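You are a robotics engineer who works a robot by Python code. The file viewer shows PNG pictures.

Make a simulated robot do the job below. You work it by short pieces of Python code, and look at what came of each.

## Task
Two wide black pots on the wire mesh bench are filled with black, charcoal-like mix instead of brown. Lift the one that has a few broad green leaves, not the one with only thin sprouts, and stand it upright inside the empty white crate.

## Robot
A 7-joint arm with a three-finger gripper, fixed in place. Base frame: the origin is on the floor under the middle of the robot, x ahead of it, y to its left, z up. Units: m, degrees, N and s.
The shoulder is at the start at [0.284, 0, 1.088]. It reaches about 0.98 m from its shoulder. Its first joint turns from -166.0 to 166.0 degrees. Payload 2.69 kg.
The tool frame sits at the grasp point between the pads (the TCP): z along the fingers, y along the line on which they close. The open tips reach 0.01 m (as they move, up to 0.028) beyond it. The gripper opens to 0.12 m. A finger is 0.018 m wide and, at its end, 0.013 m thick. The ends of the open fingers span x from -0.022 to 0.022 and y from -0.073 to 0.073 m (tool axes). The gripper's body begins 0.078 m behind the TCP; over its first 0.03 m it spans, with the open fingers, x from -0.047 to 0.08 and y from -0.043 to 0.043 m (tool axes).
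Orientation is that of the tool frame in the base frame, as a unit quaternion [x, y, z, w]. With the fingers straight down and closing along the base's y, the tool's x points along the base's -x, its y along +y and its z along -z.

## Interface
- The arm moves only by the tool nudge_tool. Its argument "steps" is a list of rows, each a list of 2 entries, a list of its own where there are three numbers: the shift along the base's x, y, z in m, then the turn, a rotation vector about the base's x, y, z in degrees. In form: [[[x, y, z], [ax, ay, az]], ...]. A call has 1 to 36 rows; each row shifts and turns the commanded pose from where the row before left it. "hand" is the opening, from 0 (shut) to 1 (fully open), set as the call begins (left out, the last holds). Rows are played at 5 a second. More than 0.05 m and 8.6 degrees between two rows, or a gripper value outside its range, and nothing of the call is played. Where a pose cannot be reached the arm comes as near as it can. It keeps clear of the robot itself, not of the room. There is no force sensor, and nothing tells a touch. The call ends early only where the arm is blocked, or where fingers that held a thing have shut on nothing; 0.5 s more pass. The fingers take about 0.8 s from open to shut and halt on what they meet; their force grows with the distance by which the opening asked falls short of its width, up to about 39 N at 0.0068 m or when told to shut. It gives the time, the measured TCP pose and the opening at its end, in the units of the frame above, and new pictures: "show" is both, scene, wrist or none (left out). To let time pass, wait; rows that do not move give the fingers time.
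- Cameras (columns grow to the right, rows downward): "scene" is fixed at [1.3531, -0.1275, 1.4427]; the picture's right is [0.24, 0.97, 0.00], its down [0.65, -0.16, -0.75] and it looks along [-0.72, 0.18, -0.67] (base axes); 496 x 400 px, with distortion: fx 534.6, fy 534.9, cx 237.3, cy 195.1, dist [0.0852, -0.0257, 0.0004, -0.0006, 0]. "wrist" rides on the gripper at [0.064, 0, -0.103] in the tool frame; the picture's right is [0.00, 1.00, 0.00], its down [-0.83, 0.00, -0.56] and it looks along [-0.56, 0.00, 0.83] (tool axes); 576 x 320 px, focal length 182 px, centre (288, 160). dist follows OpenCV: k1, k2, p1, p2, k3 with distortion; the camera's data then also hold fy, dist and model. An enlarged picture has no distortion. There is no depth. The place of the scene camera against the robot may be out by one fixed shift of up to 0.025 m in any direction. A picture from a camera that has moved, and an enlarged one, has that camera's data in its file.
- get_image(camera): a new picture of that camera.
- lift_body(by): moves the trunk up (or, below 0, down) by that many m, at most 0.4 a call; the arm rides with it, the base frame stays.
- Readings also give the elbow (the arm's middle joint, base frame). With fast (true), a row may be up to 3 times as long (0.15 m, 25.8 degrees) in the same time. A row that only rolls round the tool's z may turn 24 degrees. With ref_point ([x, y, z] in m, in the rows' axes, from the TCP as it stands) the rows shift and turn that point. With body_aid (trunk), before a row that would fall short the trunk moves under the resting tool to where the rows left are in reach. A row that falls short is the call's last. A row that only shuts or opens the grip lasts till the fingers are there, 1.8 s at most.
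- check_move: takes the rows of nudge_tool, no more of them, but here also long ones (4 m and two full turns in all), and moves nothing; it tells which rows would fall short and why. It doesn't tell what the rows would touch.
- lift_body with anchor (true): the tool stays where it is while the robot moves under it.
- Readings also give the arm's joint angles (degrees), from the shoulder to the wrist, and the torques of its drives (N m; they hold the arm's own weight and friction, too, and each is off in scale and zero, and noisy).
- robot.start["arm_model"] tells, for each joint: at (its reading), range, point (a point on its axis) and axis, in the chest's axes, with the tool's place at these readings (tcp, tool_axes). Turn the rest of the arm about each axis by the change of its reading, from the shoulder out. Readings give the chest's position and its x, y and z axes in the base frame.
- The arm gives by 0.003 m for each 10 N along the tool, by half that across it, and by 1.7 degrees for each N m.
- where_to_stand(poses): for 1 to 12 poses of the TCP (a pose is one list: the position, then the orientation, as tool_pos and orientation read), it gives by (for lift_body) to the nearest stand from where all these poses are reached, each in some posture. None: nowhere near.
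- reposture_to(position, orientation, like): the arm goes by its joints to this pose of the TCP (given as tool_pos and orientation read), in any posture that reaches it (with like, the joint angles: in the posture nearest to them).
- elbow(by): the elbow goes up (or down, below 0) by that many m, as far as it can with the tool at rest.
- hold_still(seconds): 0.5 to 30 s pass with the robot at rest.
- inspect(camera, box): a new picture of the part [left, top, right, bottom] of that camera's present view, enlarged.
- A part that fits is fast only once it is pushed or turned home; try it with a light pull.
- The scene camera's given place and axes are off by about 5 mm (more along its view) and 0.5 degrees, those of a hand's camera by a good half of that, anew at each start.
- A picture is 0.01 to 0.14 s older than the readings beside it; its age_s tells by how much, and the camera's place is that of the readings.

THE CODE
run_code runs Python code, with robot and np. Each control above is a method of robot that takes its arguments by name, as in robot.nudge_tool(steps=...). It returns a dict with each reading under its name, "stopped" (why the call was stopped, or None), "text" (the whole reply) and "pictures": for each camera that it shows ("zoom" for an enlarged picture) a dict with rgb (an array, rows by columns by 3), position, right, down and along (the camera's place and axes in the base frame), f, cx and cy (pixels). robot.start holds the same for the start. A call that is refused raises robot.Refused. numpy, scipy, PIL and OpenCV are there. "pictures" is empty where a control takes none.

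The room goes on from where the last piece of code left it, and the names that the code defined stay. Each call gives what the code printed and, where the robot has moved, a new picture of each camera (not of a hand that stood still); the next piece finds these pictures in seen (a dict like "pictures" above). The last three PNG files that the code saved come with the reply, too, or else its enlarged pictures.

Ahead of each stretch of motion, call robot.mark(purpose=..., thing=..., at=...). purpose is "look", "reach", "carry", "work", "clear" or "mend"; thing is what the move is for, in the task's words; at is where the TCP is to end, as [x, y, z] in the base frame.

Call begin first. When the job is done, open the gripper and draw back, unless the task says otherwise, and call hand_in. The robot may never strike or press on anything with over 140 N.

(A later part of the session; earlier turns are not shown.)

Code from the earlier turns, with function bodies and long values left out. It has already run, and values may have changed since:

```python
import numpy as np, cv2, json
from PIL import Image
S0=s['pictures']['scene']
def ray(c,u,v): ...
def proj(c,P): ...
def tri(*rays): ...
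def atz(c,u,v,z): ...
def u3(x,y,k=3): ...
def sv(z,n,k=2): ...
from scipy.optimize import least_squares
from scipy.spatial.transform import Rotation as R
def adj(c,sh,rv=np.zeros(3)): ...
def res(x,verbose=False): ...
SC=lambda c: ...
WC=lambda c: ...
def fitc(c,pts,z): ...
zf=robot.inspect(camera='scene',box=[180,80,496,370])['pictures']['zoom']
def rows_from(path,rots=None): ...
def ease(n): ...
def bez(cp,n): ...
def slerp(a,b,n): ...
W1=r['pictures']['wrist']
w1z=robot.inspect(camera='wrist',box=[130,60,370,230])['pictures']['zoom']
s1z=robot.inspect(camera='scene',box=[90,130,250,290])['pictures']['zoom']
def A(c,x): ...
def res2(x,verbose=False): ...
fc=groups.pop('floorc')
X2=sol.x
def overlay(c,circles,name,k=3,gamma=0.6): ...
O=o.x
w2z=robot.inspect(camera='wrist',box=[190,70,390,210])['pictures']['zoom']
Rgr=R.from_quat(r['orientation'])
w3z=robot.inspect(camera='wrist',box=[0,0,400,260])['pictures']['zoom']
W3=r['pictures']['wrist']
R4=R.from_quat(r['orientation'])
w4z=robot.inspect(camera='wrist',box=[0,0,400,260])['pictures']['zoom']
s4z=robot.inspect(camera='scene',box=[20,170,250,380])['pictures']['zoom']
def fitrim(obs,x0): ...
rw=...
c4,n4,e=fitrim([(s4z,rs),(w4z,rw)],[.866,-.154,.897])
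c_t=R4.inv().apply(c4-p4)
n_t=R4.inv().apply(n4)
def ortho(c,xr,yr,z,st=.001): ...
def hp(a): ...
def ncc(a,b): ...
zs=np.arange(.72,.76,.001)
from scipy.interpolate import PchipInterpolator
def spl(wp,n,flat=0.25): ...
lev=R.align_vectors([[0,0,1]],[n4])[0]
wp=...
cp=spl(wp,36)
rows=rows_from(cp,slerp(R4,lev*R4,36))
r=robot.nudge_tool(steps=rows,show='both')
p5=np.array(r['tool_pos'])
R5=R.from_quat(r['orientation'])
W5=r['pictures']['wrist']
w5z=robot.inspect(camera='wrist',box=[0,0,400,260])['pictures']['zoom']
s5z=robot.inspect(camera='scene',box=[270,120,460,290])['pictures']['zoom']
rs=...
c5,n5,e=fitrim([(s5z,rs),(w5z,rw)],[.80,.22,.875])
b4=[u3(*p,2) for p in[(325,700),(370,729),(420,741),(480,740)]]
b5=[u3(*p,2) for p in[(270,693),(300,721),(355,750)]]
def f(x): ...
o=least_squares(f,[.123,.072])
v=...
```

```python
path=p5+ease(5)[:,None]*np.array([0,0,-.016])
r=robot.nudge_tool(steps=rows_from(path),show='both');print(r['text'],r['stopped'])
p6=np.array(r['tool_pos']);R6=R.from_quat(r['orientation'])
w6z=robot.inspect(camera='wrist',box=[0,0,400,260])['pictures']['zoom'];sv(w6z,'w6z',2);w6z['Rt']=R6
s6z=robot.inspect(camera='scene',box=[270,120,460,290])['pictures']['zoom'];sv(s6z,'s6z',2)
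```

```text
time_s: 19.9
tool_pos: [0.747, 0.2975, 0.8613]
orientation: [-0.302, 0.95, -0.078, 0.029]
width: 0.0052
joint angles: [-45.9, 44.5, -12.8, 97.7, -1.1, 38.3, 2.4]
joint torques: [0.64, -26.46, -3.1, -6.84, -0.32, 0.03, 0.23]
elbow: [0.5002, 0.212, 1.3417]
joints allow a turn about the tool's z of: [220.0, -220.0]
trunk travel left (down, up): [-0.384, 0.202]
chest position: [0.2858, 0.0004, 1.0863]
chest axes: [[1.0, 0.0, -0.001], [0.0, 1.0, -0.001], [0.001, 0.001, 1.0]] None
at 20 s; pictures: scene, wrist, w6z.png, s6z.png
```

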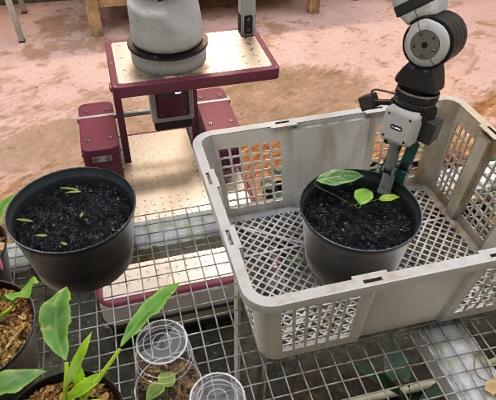

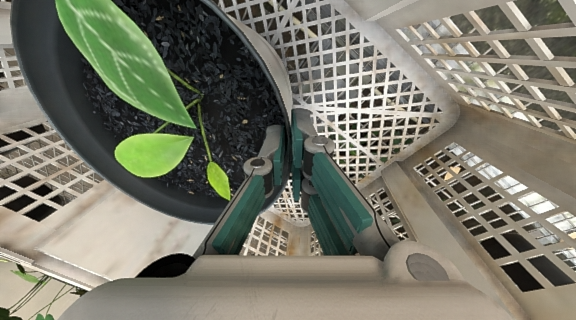

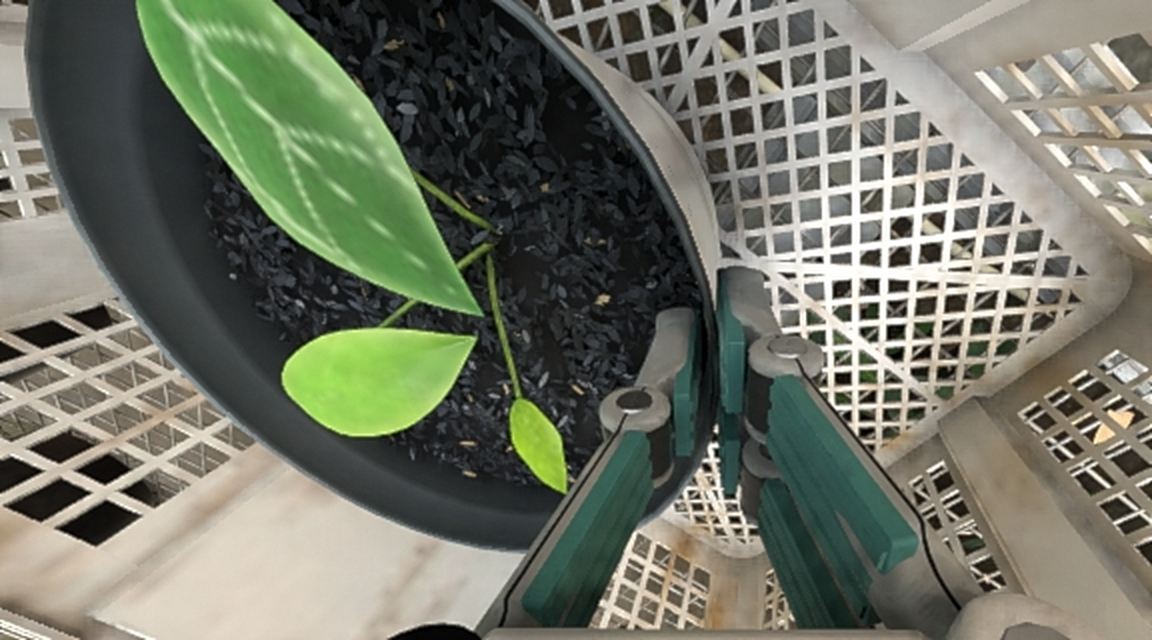

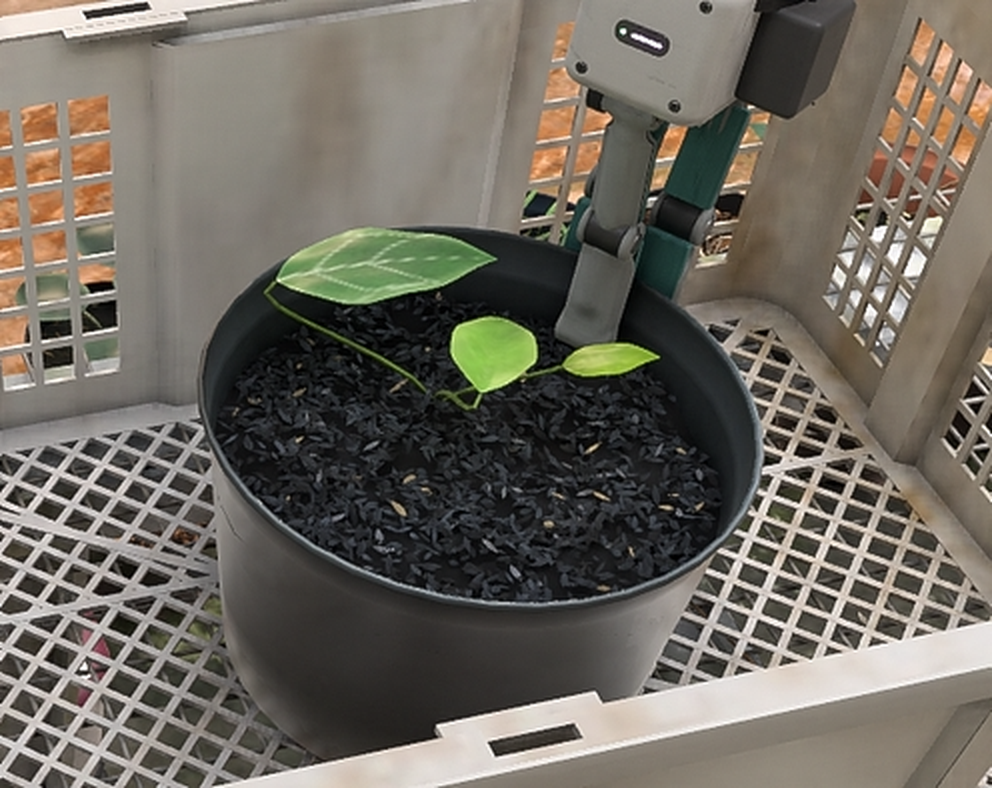

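```python
up=p6-R6.apply([0,0,1])*0.10
end=up+[-.08,.02,.09]
robot.mark(purpose='clear',thing='wide black pot with broad green leaves',at=end.tolist())
path=p6+ease(7)[:,None]*(up-p6)
r=robot.nudge_tool(steps=[[[0,0,0],[0,0,0]]]*2+rows_from(path),hand=0.3);print(r['text'],r['stopped'])
if r['stopped'] is None:
    path=bez([up,up+[-.01,.01,.05],end],7)
    r=robot.nudge_tool(steps=rows_from(path),hand=1,show='both');print(r['text'],r['stopped'])
s7z=robot.inspect(camera='scene',box=[270,120,460,290])['pictures']['zoom'];sv(s7z,'s7z',2)
S7=robot.get_image(camera='scene')['pictures']['scene']
Image.fromarray(np.hstack([S0['rgb'],S7['rgb']])).resize((1984,800),Image.LANCZOS).save('cmp.png')
Image.fromarray(np.clip(np.abs(S0['rgb'].astype(int)-S7['rgb'])*3,0,255).astype(np.uint8)).resize((992,800)).save('diff.png')
```

```text
time_s: 23.0
tool_pos: [0.7366, 0.3101, 0.9566]
orientation: [-0.302, 0.95, -0.076, 0.03]
width: 0.036
joint angles: [-47.7, 35.2, -13.1, 95.8, -2.3, 49.3, 3.2]
joint torques: [0.02, -26.03, -2.4, -7.7, -0.3, -0.31, 0.22]
elbow: [0.4637, 0.1849, 1.3859]
joints allow a turn about the tool's z of: [220.0, -220.0]
trunk travel left (down, up): [-0.384, 0.202]
chest position: [0.2857, 0.0002, 1.0863]
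chest axes: [[1.0, 0.0, -0.001], [0.0, 1.0, -0.0009], [0.001, 0.0009, 1.0]] None
time_s: 24.9
tool_pos: [0.657, 0.3274, 1.0463]
orientation: [-0.301, 0.95, -0.073, 0.03]
width: 0.1196
joint angles: [-55.5, 22.6, -12.7, 100.3, -5.0, 58.1, 11.2]
joint torques: [-0.89, -21.84, -2.24, -9.13, -0.22, -0.13, 0.2]
elbow: [0.3969, 0.146, 1.4367]
joints allow a turn about the tool's z of: [60.0, -200.0]
trunk travel left (down, up): [-0.384, 0.202]
chest position: [0.2857, 0.0002, 1.0864]
chest axes: [[1.0, 0.0, -0.0009], [0.0, 1.0, -0.0009], [0.0009, 0.0009, 1.0]] None
at 25 s; pictures: scene, wrist, s7z.png, cmp.png, diff.png
```

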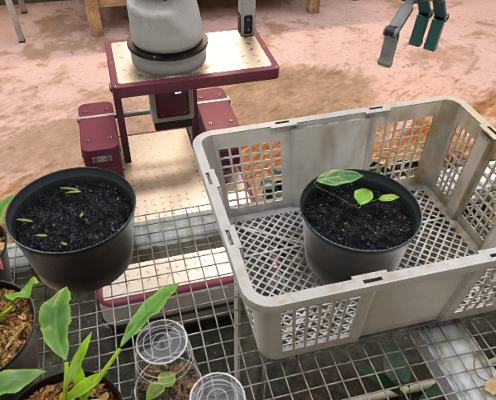

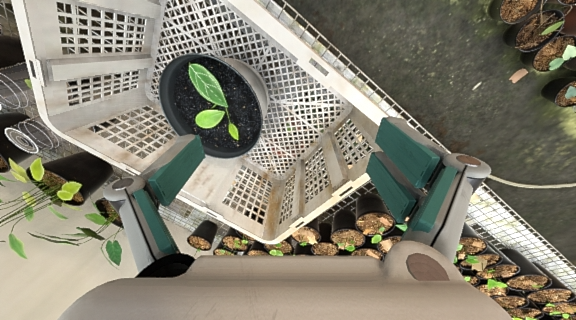

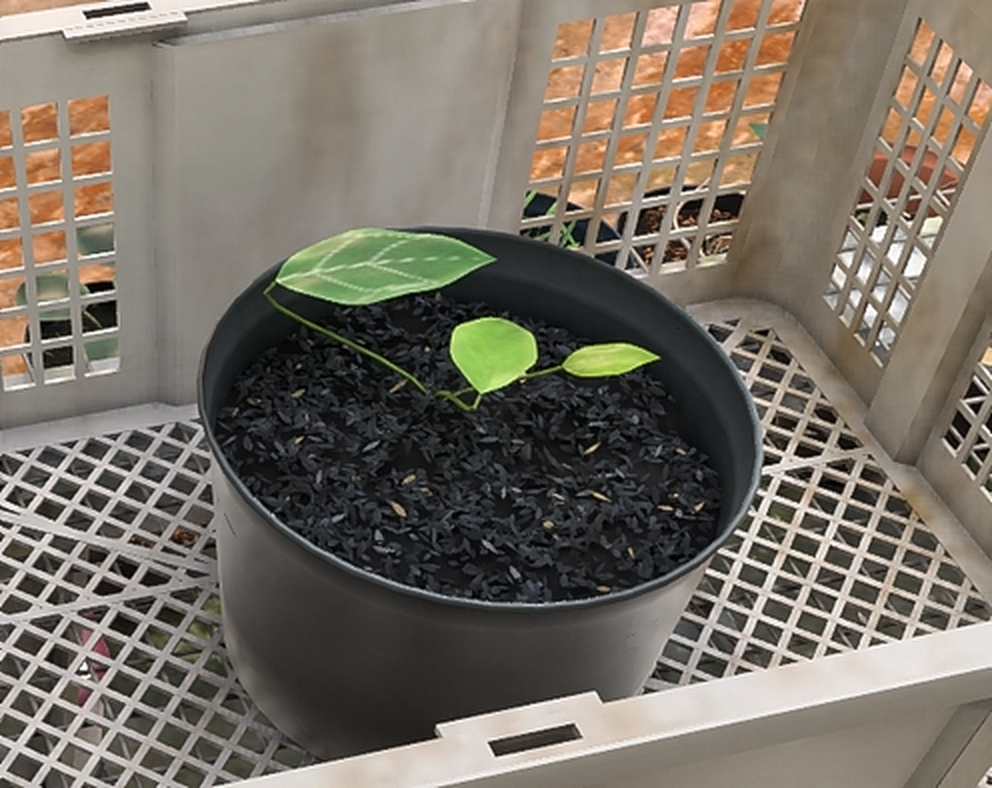

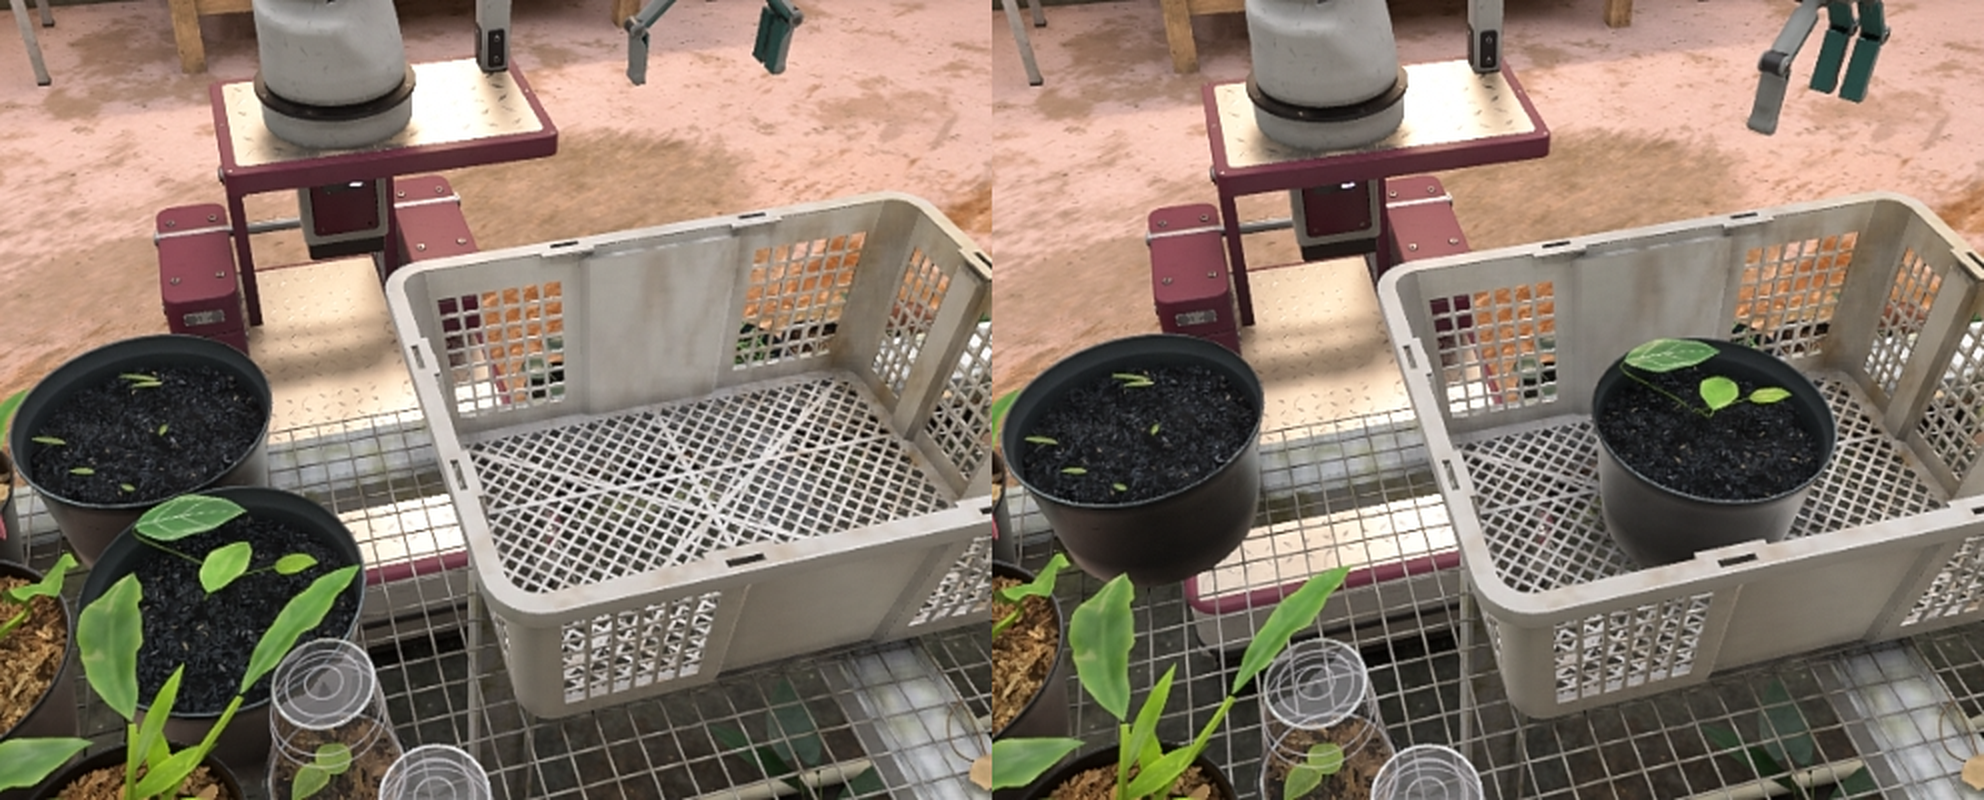

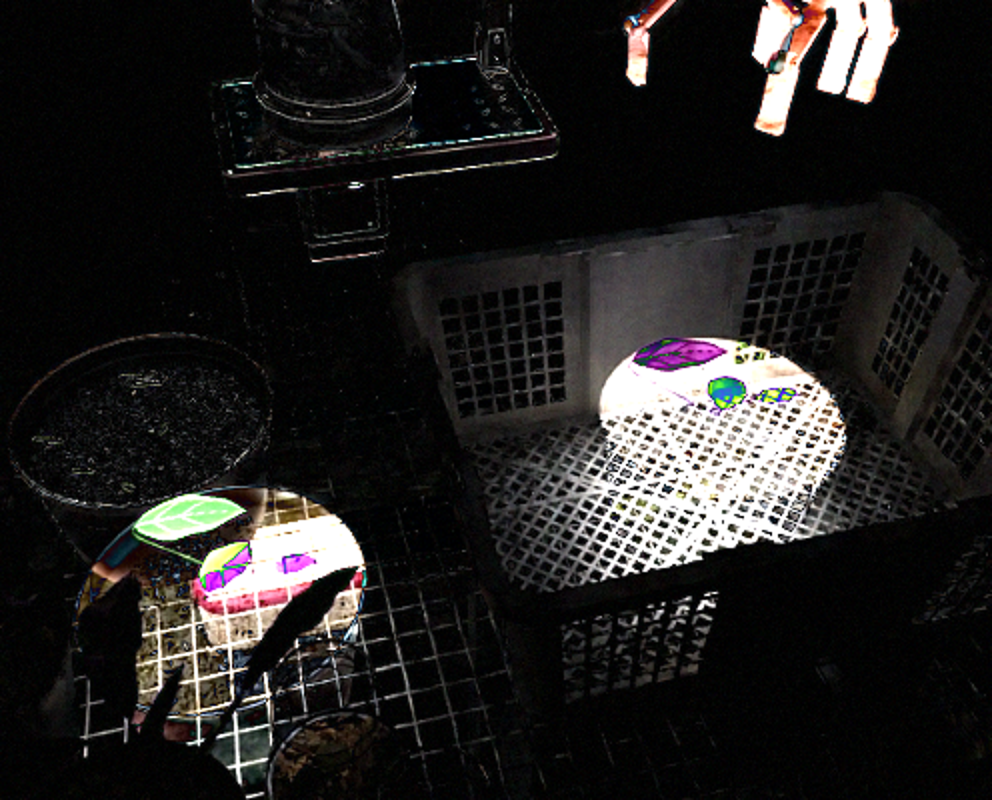

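Request:
hand_in()

```text
Handed in.
```

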